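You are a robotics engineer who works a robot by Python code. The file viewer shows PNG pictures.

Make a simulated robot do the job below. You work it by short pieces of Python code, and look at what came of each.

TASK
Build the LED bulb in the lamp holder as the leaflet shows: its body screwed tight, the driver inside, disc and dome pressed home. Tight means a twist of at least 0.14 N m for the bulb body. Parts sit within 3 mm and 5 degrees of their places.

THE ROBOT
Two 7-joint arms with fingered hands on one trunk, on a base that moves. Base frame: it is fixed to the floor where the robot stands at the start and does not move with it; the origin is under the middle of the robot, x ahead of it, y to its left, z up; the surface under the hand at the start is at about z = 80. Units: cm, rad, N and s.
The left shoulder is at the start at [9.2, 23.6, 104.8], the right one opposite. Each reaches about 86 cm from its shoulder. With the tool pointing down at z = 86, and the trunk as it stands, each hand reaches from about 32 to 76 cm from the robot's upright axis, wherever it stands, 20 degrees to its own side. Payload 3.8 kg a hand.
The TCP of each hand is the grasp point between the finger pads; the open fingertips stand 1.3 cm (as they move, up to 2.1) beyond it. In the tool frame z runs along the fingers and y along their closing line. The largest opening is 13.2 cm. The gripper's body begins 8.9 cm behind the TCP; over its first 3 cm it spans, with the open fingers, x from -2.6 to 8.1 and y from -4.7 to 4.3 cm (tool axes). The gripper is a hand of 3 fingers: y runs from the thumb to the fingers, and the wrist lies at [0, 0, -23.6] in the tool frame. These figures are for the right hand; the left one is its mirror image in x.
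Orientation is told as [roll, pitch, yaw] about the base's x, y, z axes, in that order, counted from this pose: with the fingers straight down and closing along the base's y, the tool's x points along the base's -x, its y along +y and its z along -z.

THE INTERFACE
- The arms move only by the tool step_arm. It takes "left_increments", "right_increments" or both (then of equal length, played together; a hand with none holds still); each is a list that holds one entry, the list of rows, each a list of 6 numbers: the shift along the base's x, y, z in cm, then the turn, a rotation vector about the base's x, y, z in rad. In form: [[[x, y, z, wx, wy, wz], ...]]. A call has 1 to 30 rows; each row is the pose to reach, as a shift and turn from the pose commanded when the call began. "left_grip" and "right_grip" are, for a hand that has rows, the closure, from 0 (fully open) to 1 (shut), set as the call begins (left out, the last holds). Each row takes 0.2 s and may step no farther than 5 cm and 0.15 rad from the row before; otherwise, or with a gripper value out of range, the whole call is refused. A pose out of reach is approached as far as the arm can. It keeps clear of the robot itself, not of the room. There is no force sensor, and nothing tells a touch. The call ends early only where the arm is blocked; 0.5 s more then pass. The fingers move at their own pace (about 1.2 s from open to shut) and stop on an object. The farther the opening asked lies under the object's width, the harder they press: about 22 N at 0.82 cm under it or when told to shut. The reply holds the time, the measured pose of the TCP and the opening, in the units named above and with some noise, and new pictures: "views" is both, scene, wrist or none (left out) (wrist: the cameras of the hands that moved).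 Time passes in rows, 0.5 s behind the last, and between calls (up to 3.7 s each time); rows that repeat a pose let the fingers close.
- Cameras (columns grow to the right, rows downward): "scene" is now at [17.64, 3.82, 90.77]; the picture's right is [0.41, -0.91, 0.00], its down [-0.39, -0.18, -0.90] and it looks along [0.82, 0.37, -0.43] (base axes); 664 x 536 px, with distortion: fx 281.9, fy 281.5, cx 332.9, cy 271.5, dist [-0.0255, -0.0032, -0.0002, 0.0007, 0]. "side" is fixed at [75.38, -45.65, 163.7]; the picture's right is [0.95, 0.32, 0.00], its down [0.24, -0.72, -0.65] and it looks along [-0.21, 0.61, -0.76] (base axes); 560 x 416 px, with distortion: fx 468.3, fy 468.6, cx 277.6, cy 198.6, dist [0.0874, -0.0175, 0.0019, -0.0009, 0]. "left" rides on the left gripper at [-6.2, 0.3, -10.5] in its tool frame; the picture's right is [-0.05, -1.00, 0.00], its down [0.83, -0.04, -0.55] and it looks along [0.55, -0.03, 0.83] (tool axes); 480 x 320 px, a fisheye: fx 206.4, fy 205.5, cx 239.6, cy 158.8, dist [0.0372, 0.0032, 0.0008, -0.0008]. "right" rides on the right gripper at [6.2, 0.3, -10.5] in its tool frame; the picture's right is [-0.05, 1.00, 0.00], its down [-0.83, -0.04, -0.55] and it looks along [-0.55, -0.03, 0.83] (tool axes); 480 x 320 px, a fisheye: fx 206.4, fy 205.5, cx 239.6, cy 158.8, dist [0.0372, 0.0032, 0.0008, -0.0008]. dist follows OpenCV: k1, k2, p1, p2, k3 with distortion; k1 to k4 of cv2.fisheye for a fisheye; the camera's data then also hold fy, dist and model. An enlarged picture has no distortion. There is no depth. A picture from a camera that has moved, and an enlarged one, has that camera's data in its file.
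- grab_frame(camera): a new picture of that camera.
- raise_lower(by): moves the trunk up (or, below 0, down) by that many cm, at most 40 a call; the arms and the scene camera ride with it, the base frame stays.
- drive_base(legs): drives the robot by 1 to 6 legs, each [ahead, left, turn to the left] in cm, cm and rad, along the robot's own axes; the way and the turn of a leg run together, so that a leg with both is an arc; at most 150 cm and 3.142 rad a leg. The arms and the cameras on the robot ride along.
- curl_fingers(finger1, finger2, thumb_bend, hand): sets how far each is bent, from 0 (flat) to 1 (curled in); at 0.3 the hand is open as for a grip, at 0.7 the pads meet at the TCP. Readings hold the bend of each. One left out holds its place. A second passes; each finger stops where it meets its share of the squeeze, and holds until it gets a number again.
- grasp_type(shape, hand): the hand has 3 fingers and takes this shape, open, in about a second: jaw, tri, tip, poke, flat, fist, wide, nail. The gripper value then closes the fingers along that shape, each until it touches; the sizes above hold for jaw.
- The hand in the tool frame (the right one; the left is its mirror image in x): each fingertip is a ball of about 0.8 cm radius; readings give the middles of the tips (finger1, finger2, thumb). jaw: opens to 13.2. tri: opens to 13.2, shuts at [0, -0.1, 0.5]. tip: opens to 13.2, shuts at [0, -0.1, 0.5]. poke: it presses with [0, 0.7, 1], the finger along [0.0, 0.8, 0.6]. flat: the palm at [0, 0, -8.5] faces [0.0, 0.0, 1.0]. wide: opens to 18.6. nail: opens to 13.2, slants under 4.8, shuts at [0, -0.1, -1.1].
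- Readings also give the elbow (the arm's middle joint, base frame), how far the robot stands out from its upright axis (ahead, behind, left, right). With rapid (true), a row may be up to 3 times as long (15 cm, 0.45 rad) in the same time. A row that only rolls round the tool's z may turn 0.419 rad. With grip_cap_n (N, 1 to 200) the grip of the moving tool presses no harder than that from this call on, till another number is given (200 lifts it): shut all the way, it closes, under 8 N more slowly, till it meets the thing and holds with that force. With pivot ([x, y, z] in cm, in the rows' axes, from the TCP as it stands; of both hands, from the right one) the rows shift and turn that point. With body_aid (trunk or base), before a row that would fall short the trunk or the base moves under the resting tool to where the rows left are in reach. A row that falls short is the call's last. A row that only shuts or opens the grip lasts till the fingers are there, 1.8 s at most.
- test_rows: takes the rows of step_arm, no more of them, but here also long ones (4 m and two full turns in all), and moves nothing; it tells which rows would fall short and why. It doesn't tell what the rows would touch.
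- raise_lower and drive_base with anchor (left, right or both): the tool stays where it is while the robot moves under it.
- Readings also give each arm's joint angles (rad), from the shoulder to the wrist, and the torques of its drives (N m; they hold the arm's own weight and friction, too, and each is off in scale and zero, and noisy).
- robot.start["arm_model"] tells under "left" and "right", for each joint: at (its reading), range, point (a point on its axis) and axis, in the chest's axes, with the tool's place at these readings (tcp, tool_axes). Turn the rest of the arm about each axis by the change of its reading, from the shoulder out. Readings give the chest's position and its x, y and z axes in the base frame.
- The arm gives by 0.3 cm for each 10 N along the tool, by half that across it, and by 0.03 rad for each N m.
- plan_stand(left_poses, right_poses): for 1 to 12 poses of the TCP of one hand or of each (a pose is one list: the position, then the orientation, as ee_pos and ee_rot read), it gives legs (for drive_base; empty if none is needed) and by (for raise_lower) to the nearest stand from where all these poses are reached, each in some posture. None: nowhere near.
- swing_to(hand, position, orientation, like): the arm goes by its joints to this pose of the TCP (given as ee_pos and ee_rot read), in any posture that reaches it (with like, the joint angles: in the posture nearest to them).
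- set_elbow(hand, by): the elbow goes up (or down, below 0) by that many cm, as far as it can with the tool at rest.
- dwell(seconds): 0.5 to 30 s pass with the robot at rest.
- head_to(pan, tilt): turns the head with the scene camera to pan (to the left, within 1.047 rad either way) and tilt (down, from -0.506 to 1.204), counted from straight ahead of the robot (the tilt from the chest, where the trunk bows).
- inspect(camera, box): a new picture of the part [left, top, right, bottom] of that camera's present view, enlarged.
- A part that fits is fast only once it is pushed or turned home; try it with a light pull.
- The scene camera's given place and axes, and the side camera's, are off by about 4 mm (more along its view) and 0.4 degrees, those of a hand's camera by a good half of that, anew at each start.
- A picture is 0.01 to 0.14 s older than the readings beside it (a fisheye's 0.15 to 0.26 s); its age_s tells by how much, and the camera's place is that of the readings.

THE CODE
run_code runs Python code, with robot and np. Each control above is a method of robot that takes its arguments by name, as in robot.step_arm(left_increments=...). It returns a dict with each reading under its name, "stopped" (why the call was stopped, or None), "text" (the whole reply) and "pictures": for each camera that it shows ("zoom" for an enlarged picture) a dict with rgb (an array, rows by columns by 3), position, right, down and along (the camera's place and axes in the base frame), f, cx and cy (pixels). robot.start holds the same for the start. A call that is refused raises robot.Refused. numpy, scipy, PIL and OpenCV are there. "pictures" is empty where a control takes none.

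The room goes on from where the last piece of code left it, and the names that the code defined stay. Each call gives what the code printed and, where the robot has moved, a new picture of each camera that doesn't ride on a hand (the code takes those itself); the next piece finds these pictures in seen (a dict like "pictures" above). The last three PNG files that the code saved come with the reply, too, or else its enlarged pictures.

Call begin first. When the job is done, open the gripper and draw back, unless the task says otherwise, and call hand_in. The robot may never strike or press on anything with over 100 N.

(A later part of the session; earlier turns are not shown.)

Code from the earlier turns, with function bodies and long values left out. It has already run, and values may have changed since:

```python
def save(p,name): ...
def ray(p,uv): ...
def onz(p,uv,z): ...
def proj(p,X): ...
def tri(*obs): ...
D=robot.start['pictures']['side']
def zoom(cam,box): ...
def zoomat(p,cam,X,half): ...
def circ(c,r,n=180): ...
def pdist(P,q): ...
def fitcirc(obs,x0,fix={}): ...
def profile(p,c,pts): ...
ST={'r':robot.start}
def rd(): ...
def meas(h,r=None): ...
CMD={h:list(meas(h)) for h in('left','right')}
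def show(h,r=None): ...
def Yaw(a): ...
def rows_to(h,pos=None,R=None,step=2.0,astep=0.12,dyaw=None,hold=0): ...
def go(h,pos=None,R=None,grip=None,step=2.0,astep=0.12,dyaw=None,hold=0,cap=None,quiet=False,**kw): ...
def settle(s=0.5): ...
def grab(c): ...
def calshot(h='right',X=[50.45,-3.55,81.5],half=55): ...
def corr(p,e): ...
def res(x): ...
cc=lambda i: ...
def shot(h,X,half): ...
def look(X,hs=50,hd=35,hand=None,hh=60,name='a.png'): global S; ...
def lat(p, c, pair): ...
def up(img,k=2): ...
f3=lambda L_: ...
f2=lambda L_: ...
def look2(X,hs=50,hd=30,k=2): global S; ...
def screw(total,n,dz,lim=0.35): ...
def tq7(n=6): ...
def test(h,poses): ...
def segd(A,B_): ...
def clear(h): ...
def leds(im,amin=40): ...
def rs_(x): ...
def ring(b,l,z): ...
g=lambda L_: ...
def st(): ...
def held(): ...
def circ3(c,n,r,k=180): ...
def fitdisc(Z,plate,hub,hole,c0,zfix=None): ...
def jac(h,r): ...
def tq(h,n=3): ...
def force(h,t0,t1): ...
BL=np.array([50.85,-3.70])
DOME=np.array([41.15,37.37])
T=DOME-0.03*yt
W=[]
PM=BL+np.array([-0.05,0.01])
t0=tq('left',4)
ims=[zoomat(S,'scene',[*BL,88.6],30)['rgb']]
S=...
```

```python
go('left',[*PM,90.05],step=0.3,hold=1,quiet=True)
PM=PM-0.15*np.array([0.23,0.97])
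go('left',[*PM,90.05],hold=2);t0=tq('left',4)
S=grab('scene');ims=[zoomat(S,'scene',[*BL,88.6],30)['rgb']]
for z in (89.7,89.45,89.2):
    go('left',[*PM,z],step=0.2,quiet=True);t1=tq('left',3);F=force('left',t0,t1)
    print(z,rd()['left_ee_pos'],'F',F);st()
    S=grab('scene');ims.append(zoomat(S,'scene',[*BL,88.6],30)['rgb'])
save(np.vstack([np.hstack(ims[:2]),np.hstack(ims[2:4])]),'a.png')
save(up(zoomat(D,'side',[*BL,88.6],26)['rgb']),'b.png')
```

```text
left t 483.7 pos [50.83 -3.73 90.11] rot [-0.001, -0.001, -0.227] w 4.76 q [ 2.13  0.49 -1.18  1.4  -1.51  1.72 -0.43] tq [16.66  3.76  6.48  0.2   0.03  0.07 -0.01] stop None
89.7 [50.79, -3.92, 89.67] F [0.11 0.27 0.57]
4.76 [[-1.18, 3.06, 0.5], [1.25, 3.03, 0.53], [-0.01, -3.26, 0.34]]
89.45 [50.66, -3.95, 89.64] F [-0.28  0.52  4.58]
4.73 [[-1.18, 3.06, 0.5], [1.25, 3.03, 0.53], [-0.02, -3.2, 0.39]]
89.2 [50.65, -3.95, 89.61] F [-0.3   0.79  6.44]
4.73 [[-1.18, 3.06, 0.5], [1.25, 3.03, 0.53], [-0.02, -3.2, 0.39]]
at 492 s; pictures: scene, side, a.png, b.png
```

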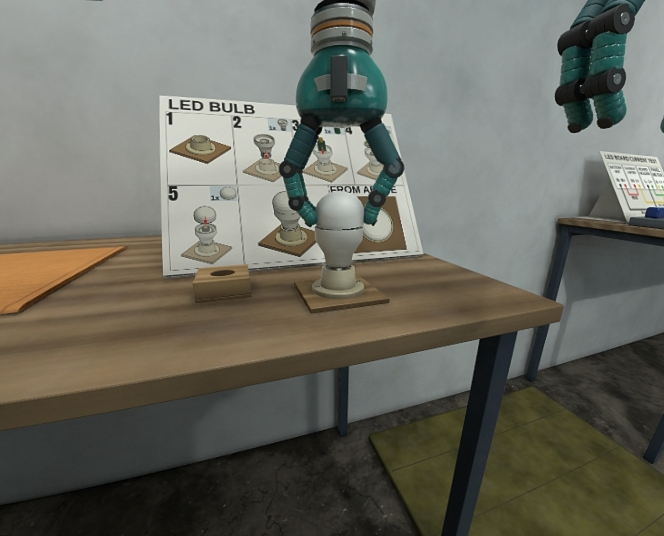

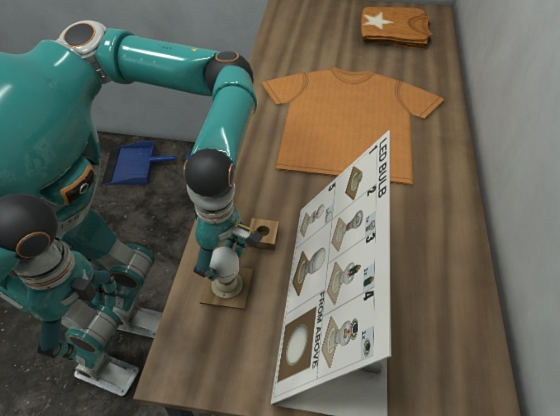

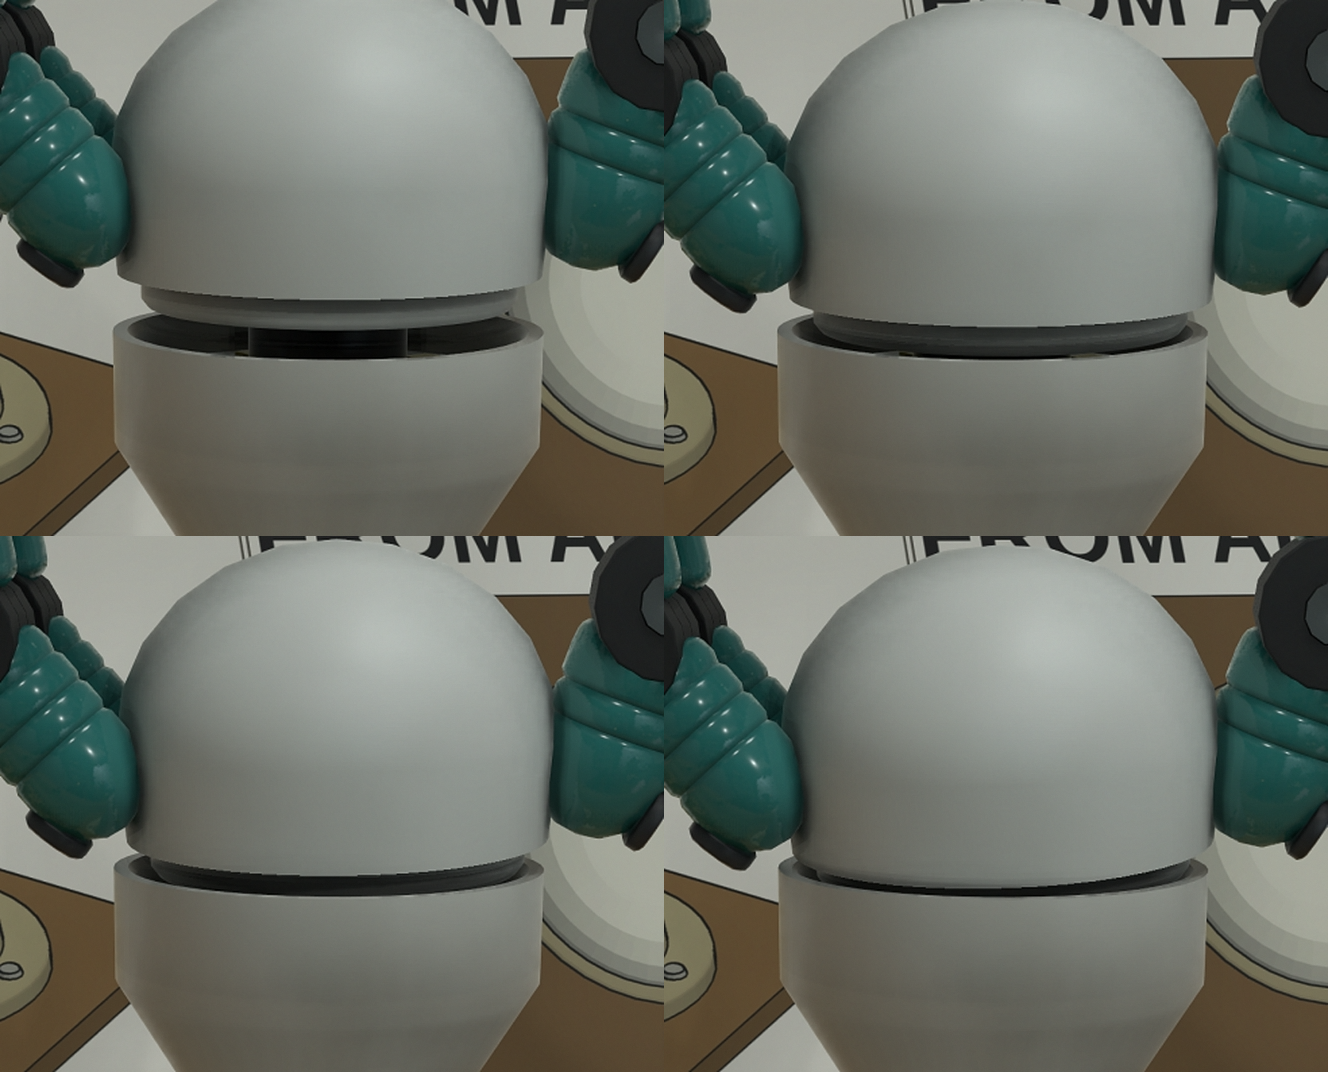

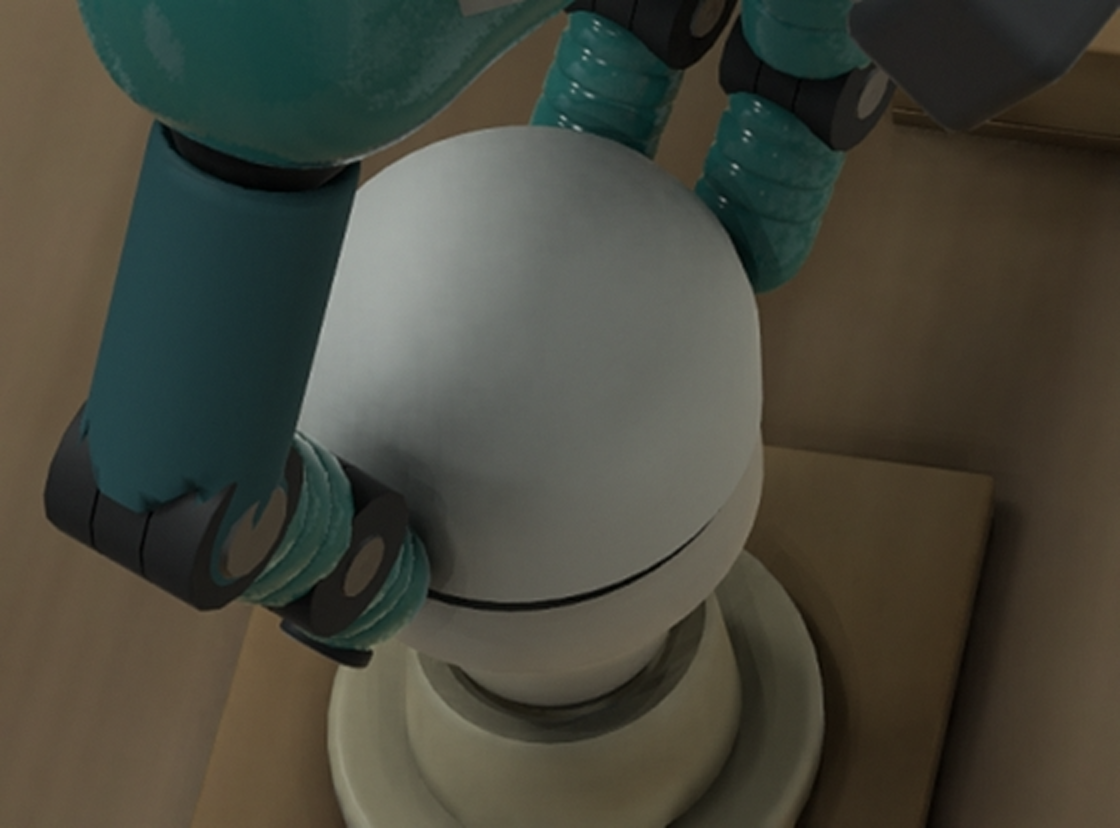

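```python
wv=np.array([0.97,-0.23]);nv=np.array([0.23,0.97])
ims=[]
go('left',[*PM,89.5],quiet=True)
for d,z in ((-0.15*wv+0.08*nv,89.5),(0*wv,89.3)):
    PM=PM+d;go('left',[*PM,z],hold=1,quiet=True);t1=tq('left',3);F=force('left',t0,t1)
    print(z,PM,rd()['left_ee_pos'],'F',F);st()
    S=grab('scene');ims.append(zoomat(S,'scene',[*BL,88.6],30)['rgb'])
save(np.hstack(ims[:2]),'a.png')
save(up(zoomat(D,'side',[*BL,88.6],26)['rgb']),'b.png')
P=grab('left');save(up(zoomat(P,'left',[*BL,88.6],60)['rgb']),'c.png')
```

```text
89.5 [50.64 -3.72] [50.68, -3.82, 89.56] F [ 1.1  -1.22  2.33]
4.73 [[-1.18, 3.06, 0.5], [1.25, 3.03, 0.53], [-0.02, -3.2, 0.39]]
89.3 [50.64 -3.72] [50.7, -3.84, 89.46] F [ 0.4  -0.44  4.18]
4.77 [[-1.18, 3.06, 0.5], [1.25, 3.03, 0.53], [-0.02, -3.2, 0.39]]
at 497 s; pictures: scene, side, a.png, b.png, c.png
```

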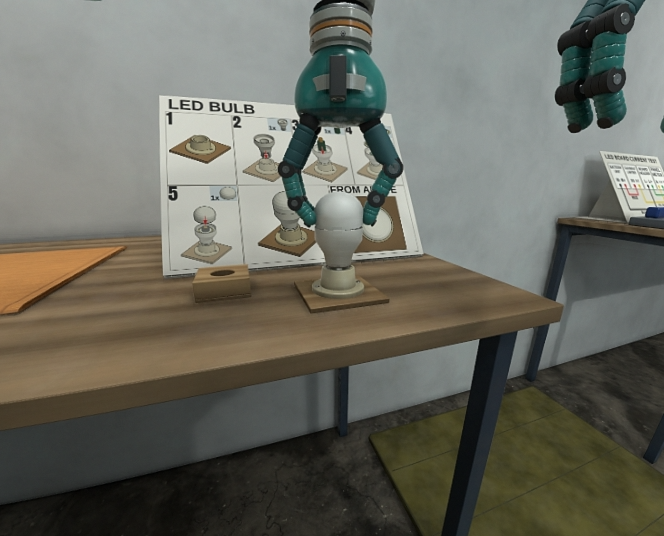

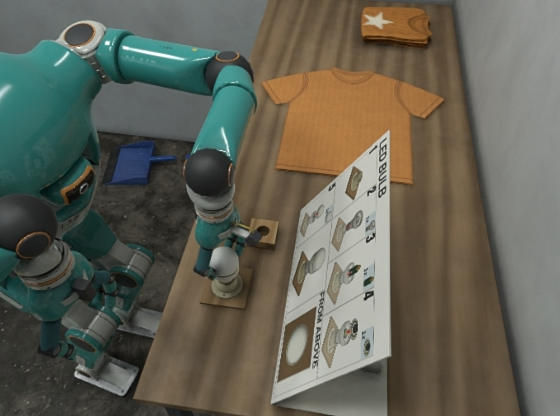

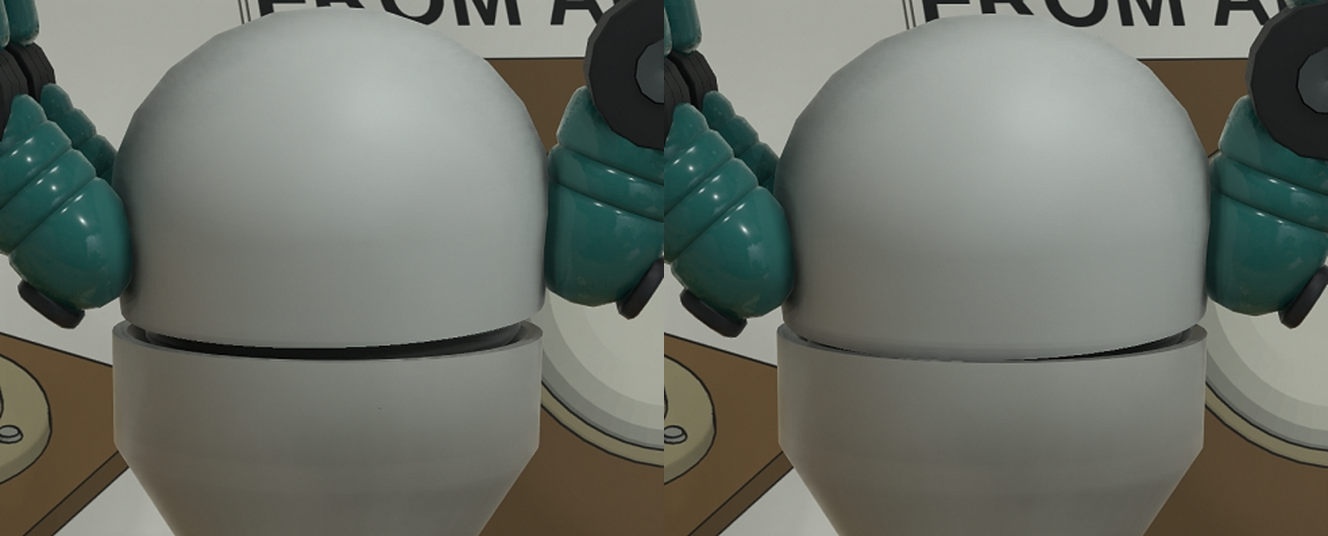

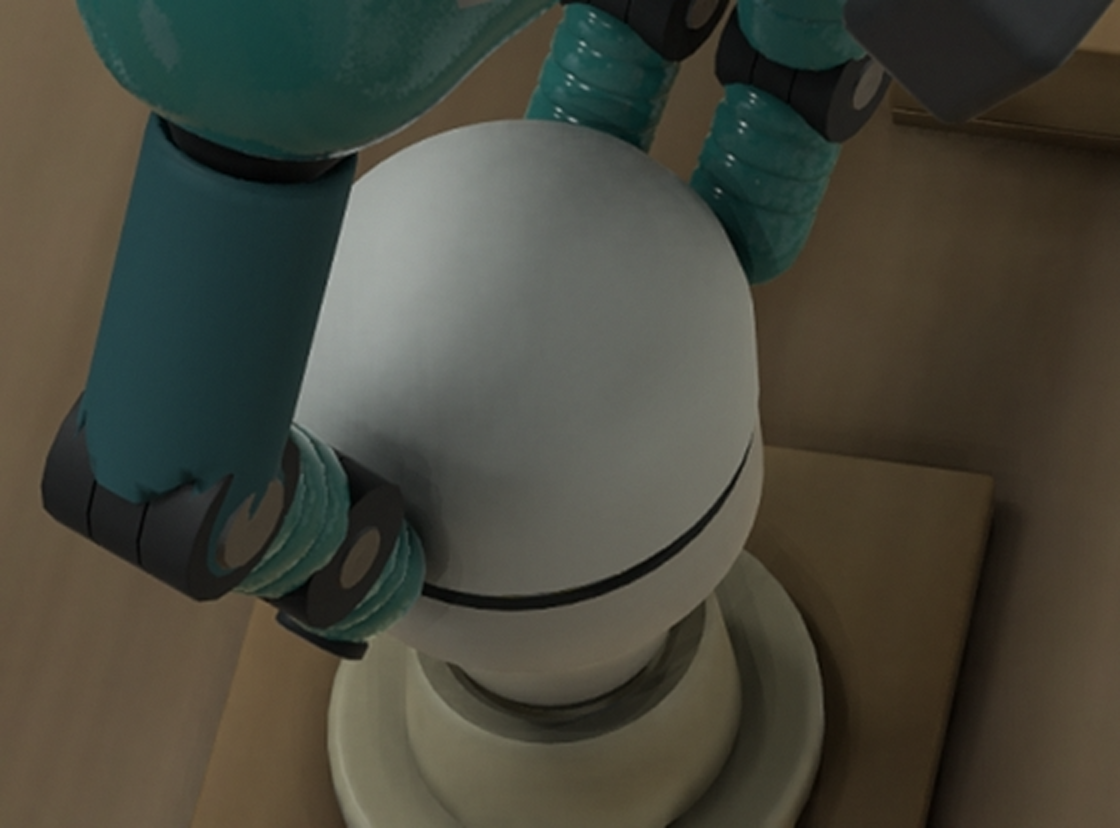

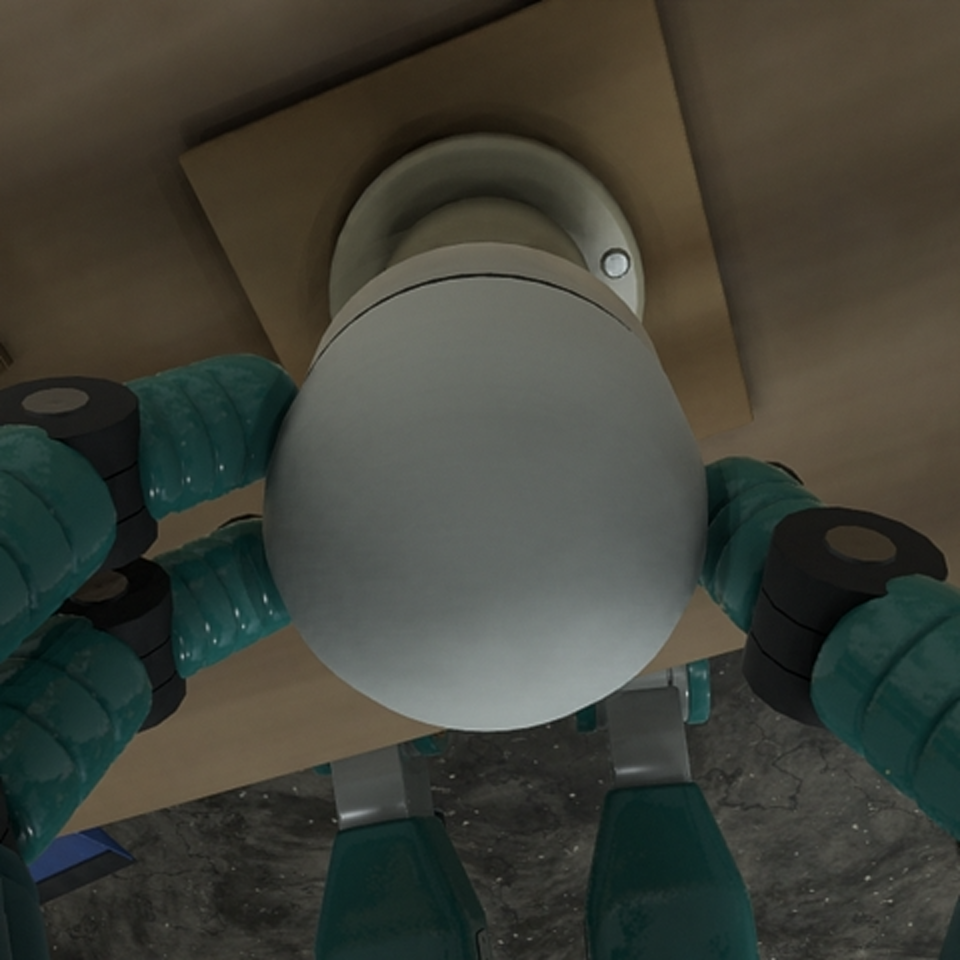

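```python
go('left',[*PM,89.42],quiet=True)
go('left',grip=0.5,hold=5)
go('left',grip=0.4,hold=2,quiet=True)
go('left',[*BL,96],step=1.2,hold=1)
S=grab('scene');Zb=zoomat(S,'scene',[*BL,88.6],30);save(up(Zb['rgb']),'a.png')
save(up(zoomat(D,'side',[*BL,88.6],26)['rgb']),'b.png')
P=grab('left');save(up(zoomat(P,'left',[*BL,88.6],45)['rgb']),'c.png')
```

```text
left t 499.6 pos [50.67 -3.58 89.47] rot [0.001, -0.001, -0.228] w 6.51 q [ 2.12  0.49 -1.19  1.41 -1.52  1.71 -0.43] tq [16.2   4.07  6.43  0.3   0.04  0.09 -0.03] stop None
left t 502.6 pos [50.84 -3.6  95.95] rot [0.0, -0.001, -0.227] w 7.75 q [ 2.24  0.51 -1.18  1.34 -1.41  1.76 -0.46] tq [16.42  3.98  6.37 -0.34  0.1   0.13  0.03] stop None
at 503 s; pictures: scene, side, a.png, b.png, c.png
```

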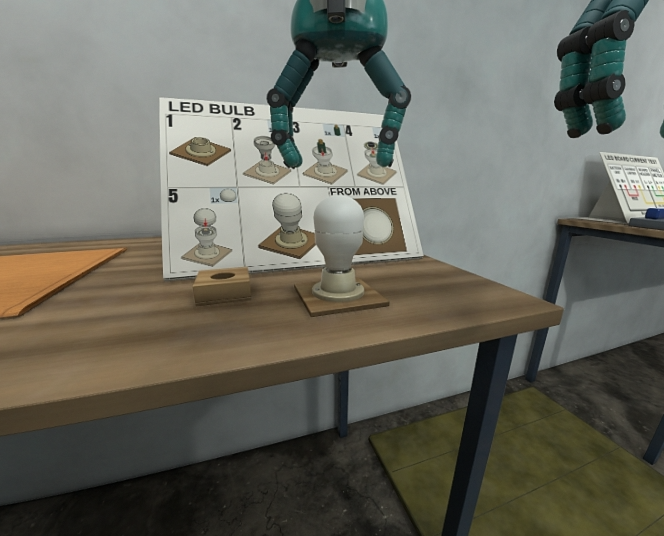

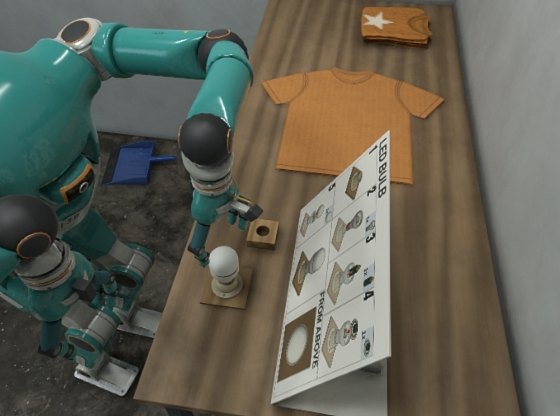

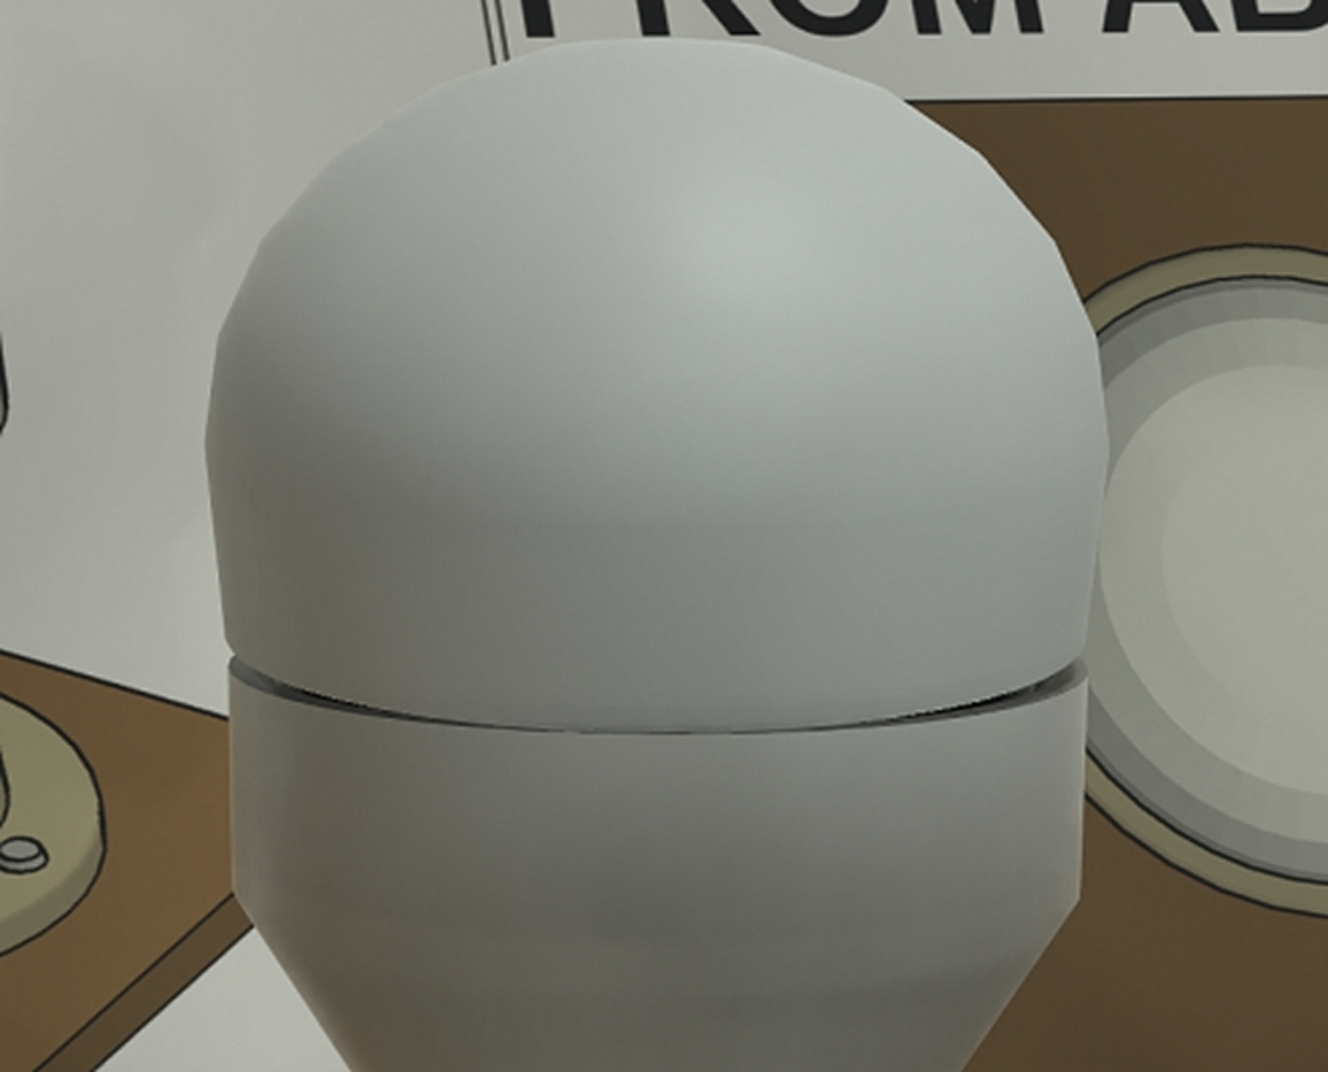

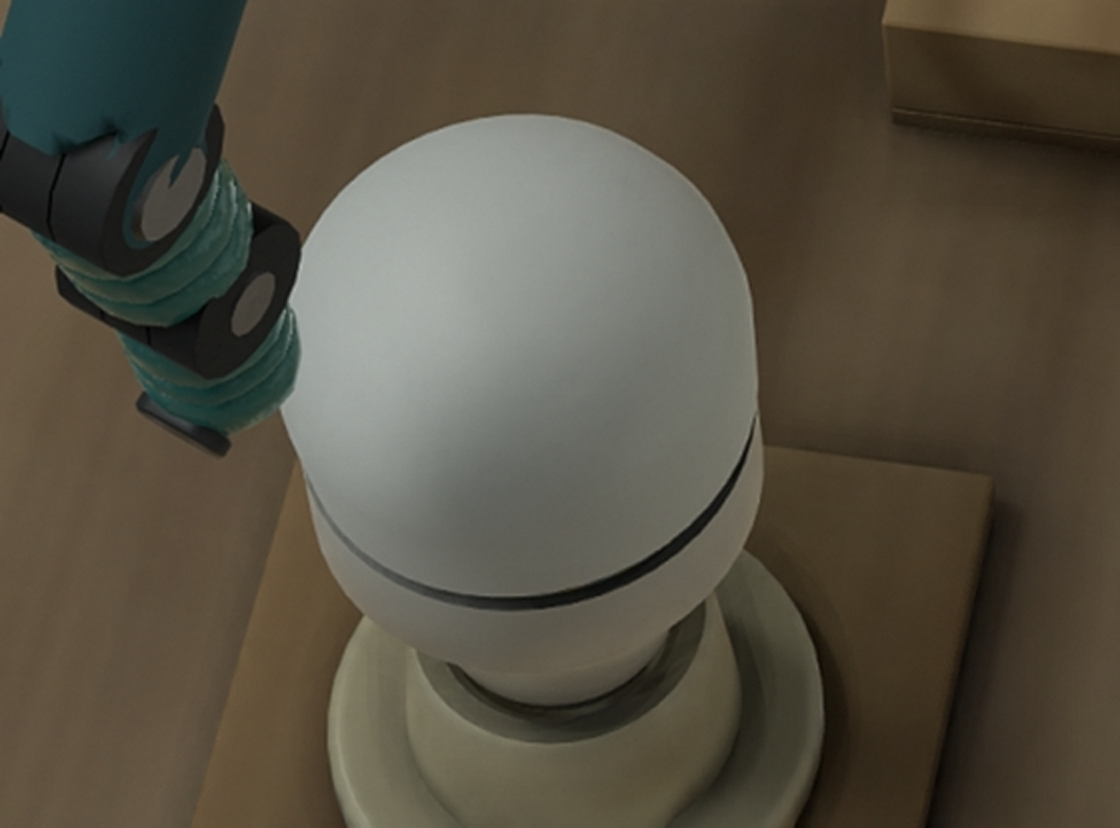

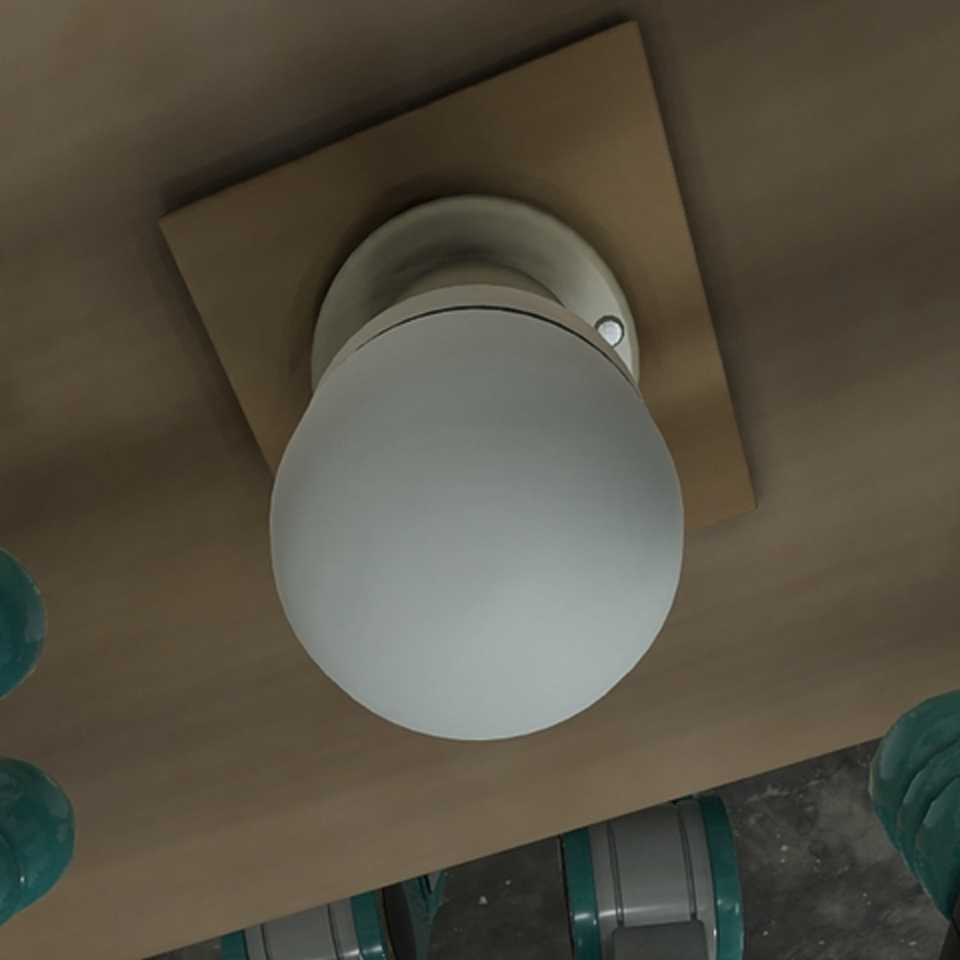

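```python
yt=CMD['left'][1].apply([0,1,0])[:2]
PP=np.array([50.78,-3.74])-0.55*yt
go('left',[*PP,95],grip=0.98,cap=22,hold=7,quiet=True)
go('left',[*PP,93.8],step=0.4,hold=1,quiet=True);t0=tq('left',4)
S=grab('scene');ims=[zoomat(S,'scene',[*BL,90],36)['rgb']]
for z in (93.4,93.1,92.85,92.6,92.35):
    go('left',[*PP,z],step=0.15,quiet=True);t1=tq('left',2);F=force('left',t0,t1)
    print(z,rd()['left_ee_pos'],'F',F,rd()['left_gripper_width'])
    S=grab('scene');ims.append(zoomat(S,'scene',[*BL,90],36)['rgb'])
    if F[2]>15: break
while len(ims)<6: ims.append(ims[-1]*0)
save(np.vstack([np.hstack(ims[:3]),np.hstack(ims[3:6])]),'a.png')
save(up(zoomat(D,'side',[*BL,88.6],26)['rgb']),'b.png')
```

```text
93.4 [50.73, -4.27, 93.51] F [ 0.04 -0.07 -0.3 ] 0.32
93.1 [50.74, -4.26, 93.08] F [ 0.04 -0.1  -0.25] 0.32
92.85 [50.76, -4.2, 92.99] F [0.09 0.53 1.8 ] 0.29
92.6 [50.78, -4.18, 92.98] F [0.33 1.32 6.39] 0.31
92.35 [50.61, -4.17, 92.84] F [ 0.68  1.69 11.06] 0.3
at 517 s; pictures: scene, side, a.png, b.png
```

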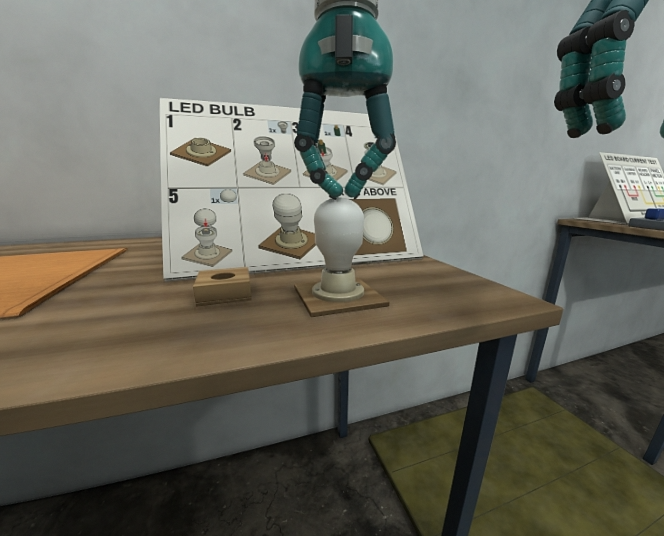

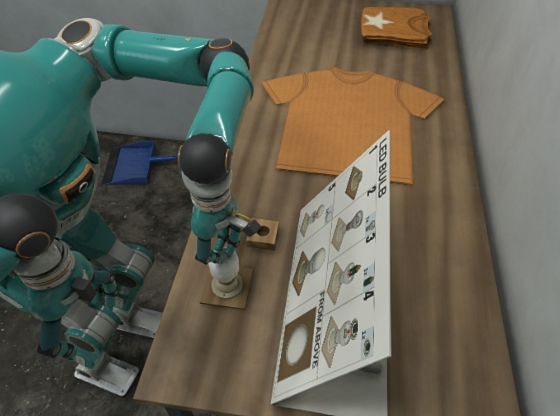

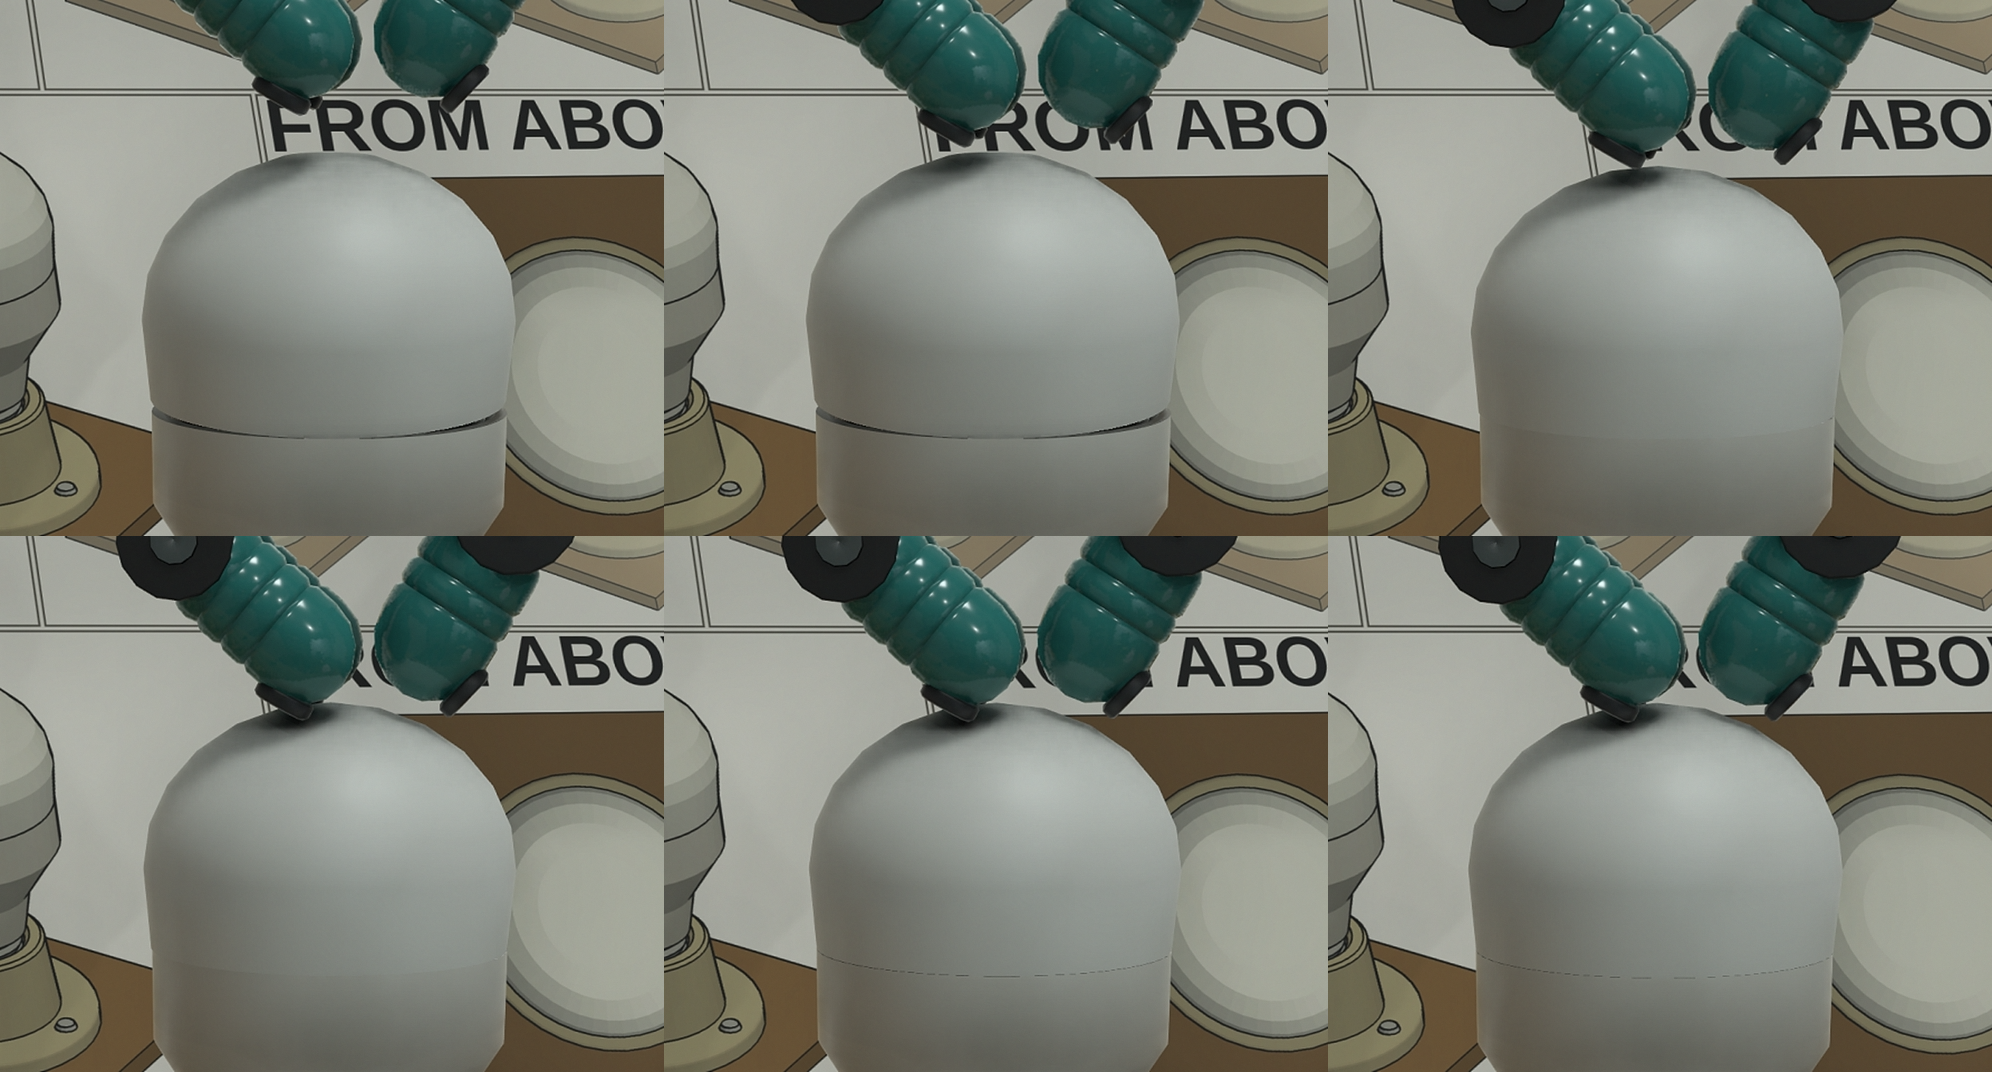

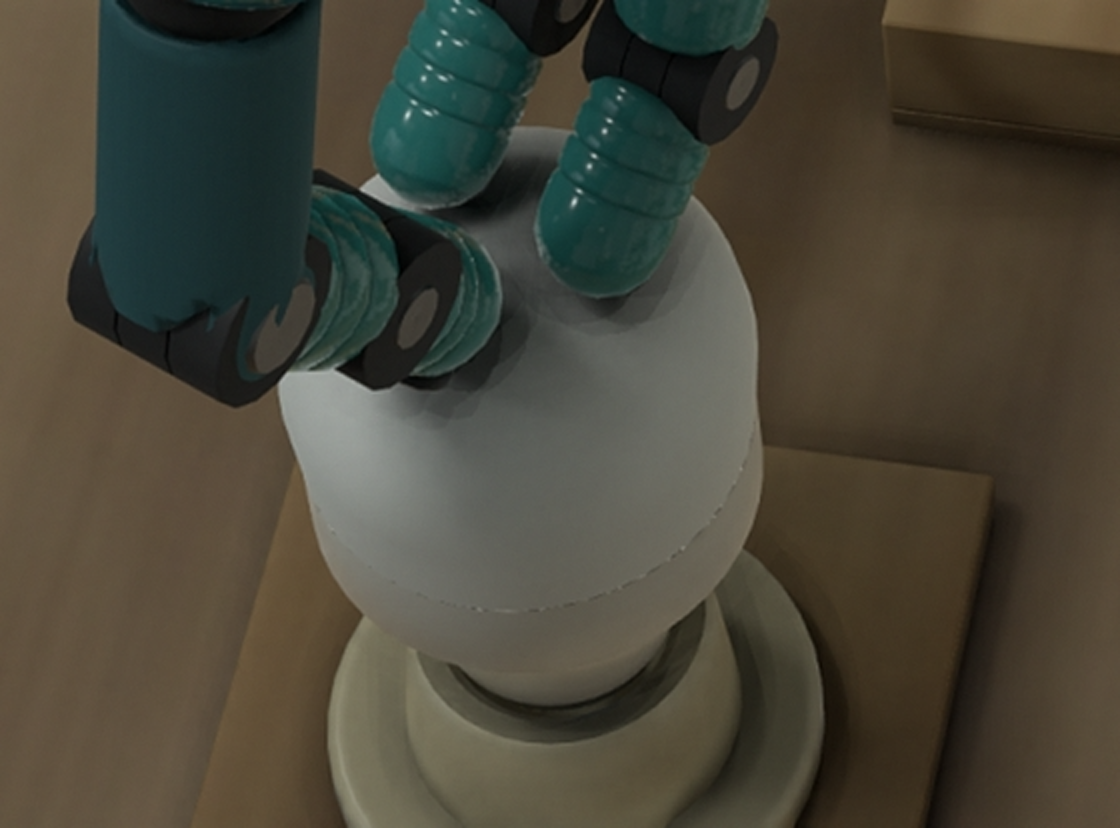

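```python
for z in (92.1,91.85):
    go('left',[*PP,z],step=0.15,quiet=True);t1=tq('left',2);F=force('left',t0,t1)
    print(z,rd()['left_ee_pos'],'F',F,rd()['left_gripper_width'])
    if F[2]>18: break
go('left',[*PP,95],step=0.5,quiet=True)
PM=np.array([50.76,-3.76])
go('left',[*PM,95],grip=0.4,hold=5,quiet=True)
go('left',[*PM,89.6],step=1,hold=1)
go('left',grip=1.0,cap=4,hold=10);st()
t0=tq('left',4)
S=grab('scene');ims=[zoomat(S,'scene',[*BL,89],32)['rgb']]
for z in (89.8,89.95,90.1):
    go('left',[*PM,z],hold=1,quiet=True);t1=tq('left',3);F=force('left',t0,t1);print(z,rd()['left_ee_pos'],F,rd()['left_gripper_width'])
    S=grab('scene');ims.append(zoomat(S,'scene',[*BL,89],32)['rgb'])
    if F[2]<-2.5: break
while len(ims)<4: ims.append(ims[-1]*0)
save(np.vstack([np.hstack(ims[:2]),np.hstack(ims[2:4])]),'a.png')
```

```text
92.1 [50.61, -4.36, 92.89] F [ 1.05  1.87 15.54] 0.26
91.85 [50.61, -4.35, 92.87] F [ 1.32  2.41 18.4 ] 0.29
left t 525.2 pos [50.86 -3.63 89.6 ] rot [0.0, -0.001, -0.227] w 7.83 q [ 2.14  0.5  -1.23  1.4  -1.49  1.67 -0.43] tq [15.94  4.75  6.43  0.44  0.03  0.01 -0.06] stop None
left t 529.0 pos [50.86 -3.67 89.6 ] rot [0.0, -0.001, -0.227] w 4.96 q [ 2.14  0.5  -1.23  1.4  -1.49  1.67 -0.43] tq [16.67  4.7   6.77  0.02 -0.06  0.19 -0.03] stop None
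4.96 [[-1.16, 3.09, 0.49], [1.28, 3.27, 0.48], [0.0, -3.53, 0.41]]
89.8 [50.83, -3.73, 89.69] [-0.1   0.37 -2.64] 4.96
at 533 s; pictures: scene, side, a.png
```

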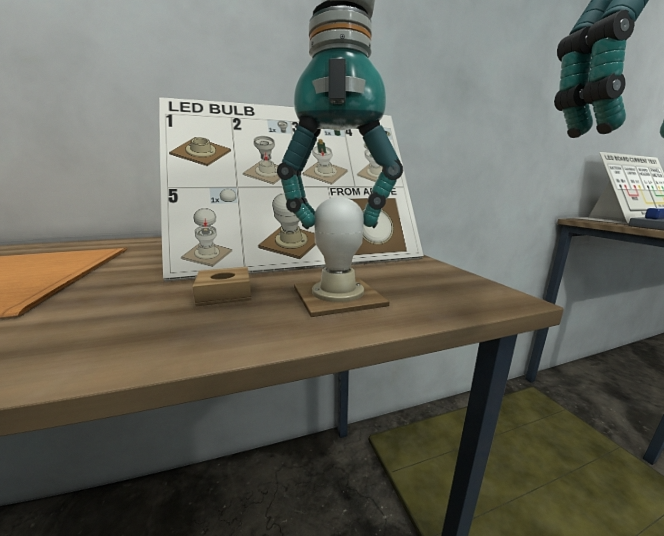

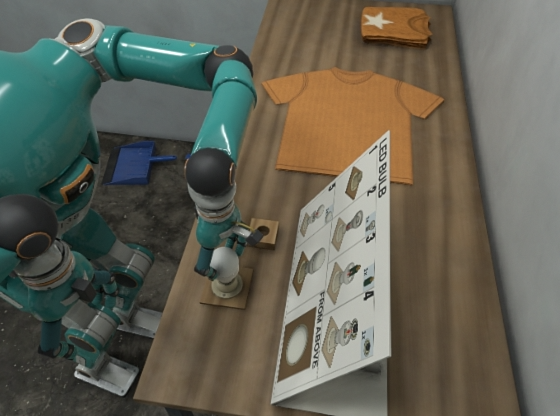

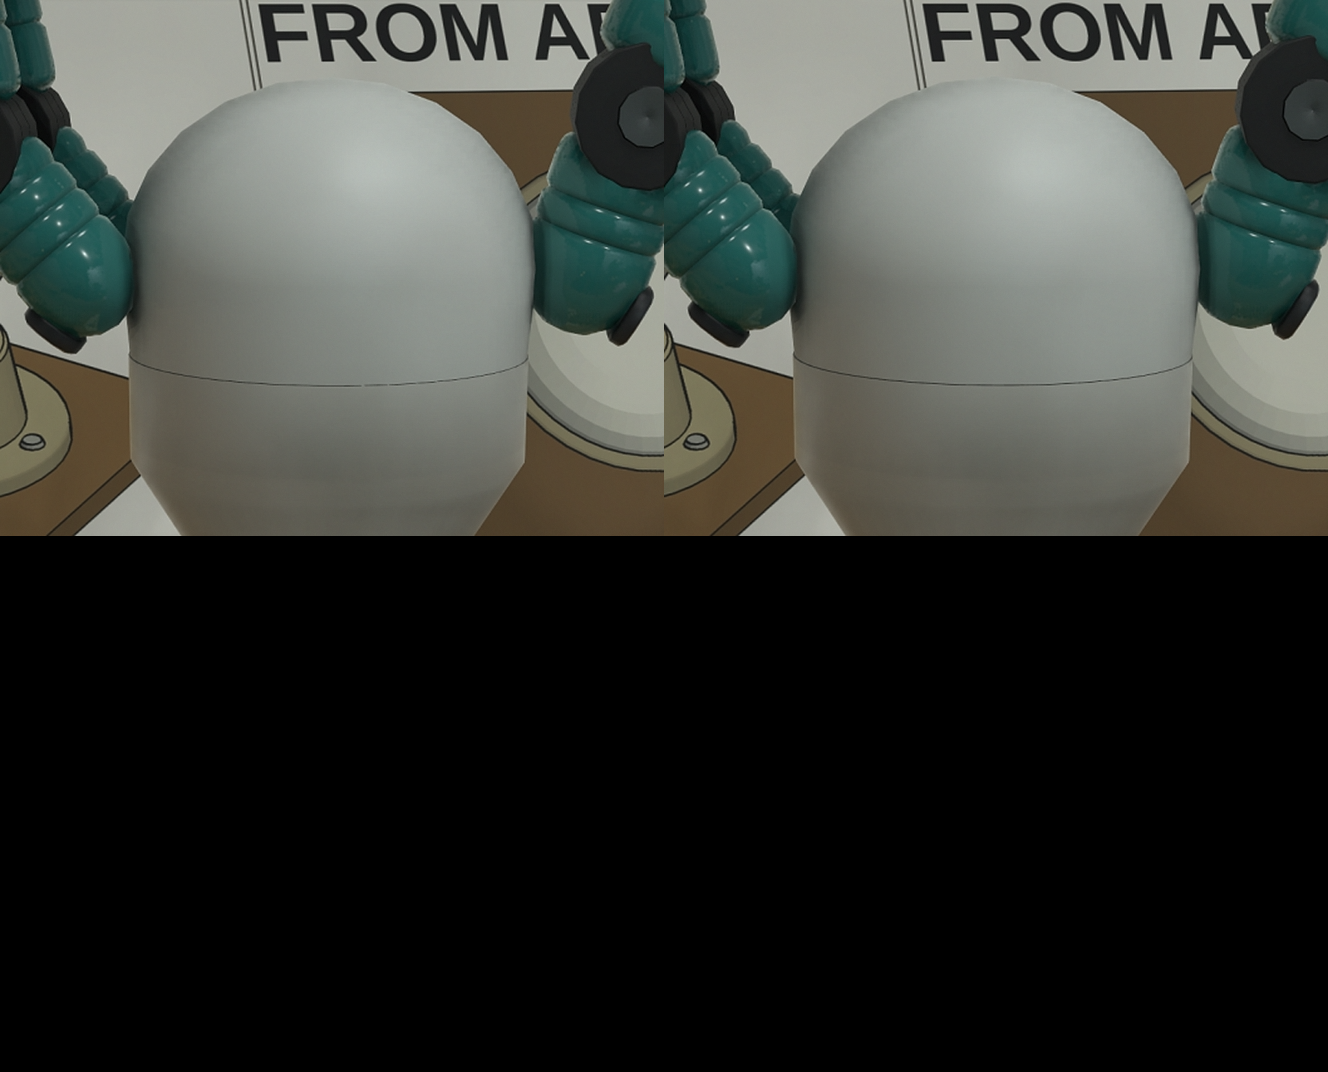

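```python
go('left',[*PM,89.6],quiet=True)
go('left',grip=0.4,hold=5,quiet=True)
go('left',[*PM,87.7],step=0.7,hold=1,quiet=True)
idle=tq('left',8)[6];print('idle',idle)
go('left',grip=1.0,cap=12,hold=8);st()
print('gripped',tq('left',5)[6]-idle)
S=grab('scene');save(up(zoomat(S,'scene',[*BL,87],50)['rgb']),'a.png')
for i in range(6):
    go('left',dyaw=-0.025,quiet=True);t=tq('left',6)[6]-idle
    print(i,round(t,3),rd()['left_ee_rot'][2])
    if t<-0.22: break
```

```text
idle -0.014999999999999998
left t 544.7 pos [50.72 -3.69 87.58] rot [0.0, -0.001, -0.228] w 4.54 q [ 2.11  0.5  -1.25  1.42 -1.51  1.65 -0.43] tq [16.15  4.75  6.62  0.19 -0.1   0.24  0.  ] stop None
4.54 [[-1.28, 2.96, 0.66], [1.22, 3.11, 0.51], [0.05, -3.31, 0.45]]
gripped 0.0009999999999999992
0 -0.138 -0.25
1 -0.27 -0.276
at 554 s; pictures: scene, side, a.png
```

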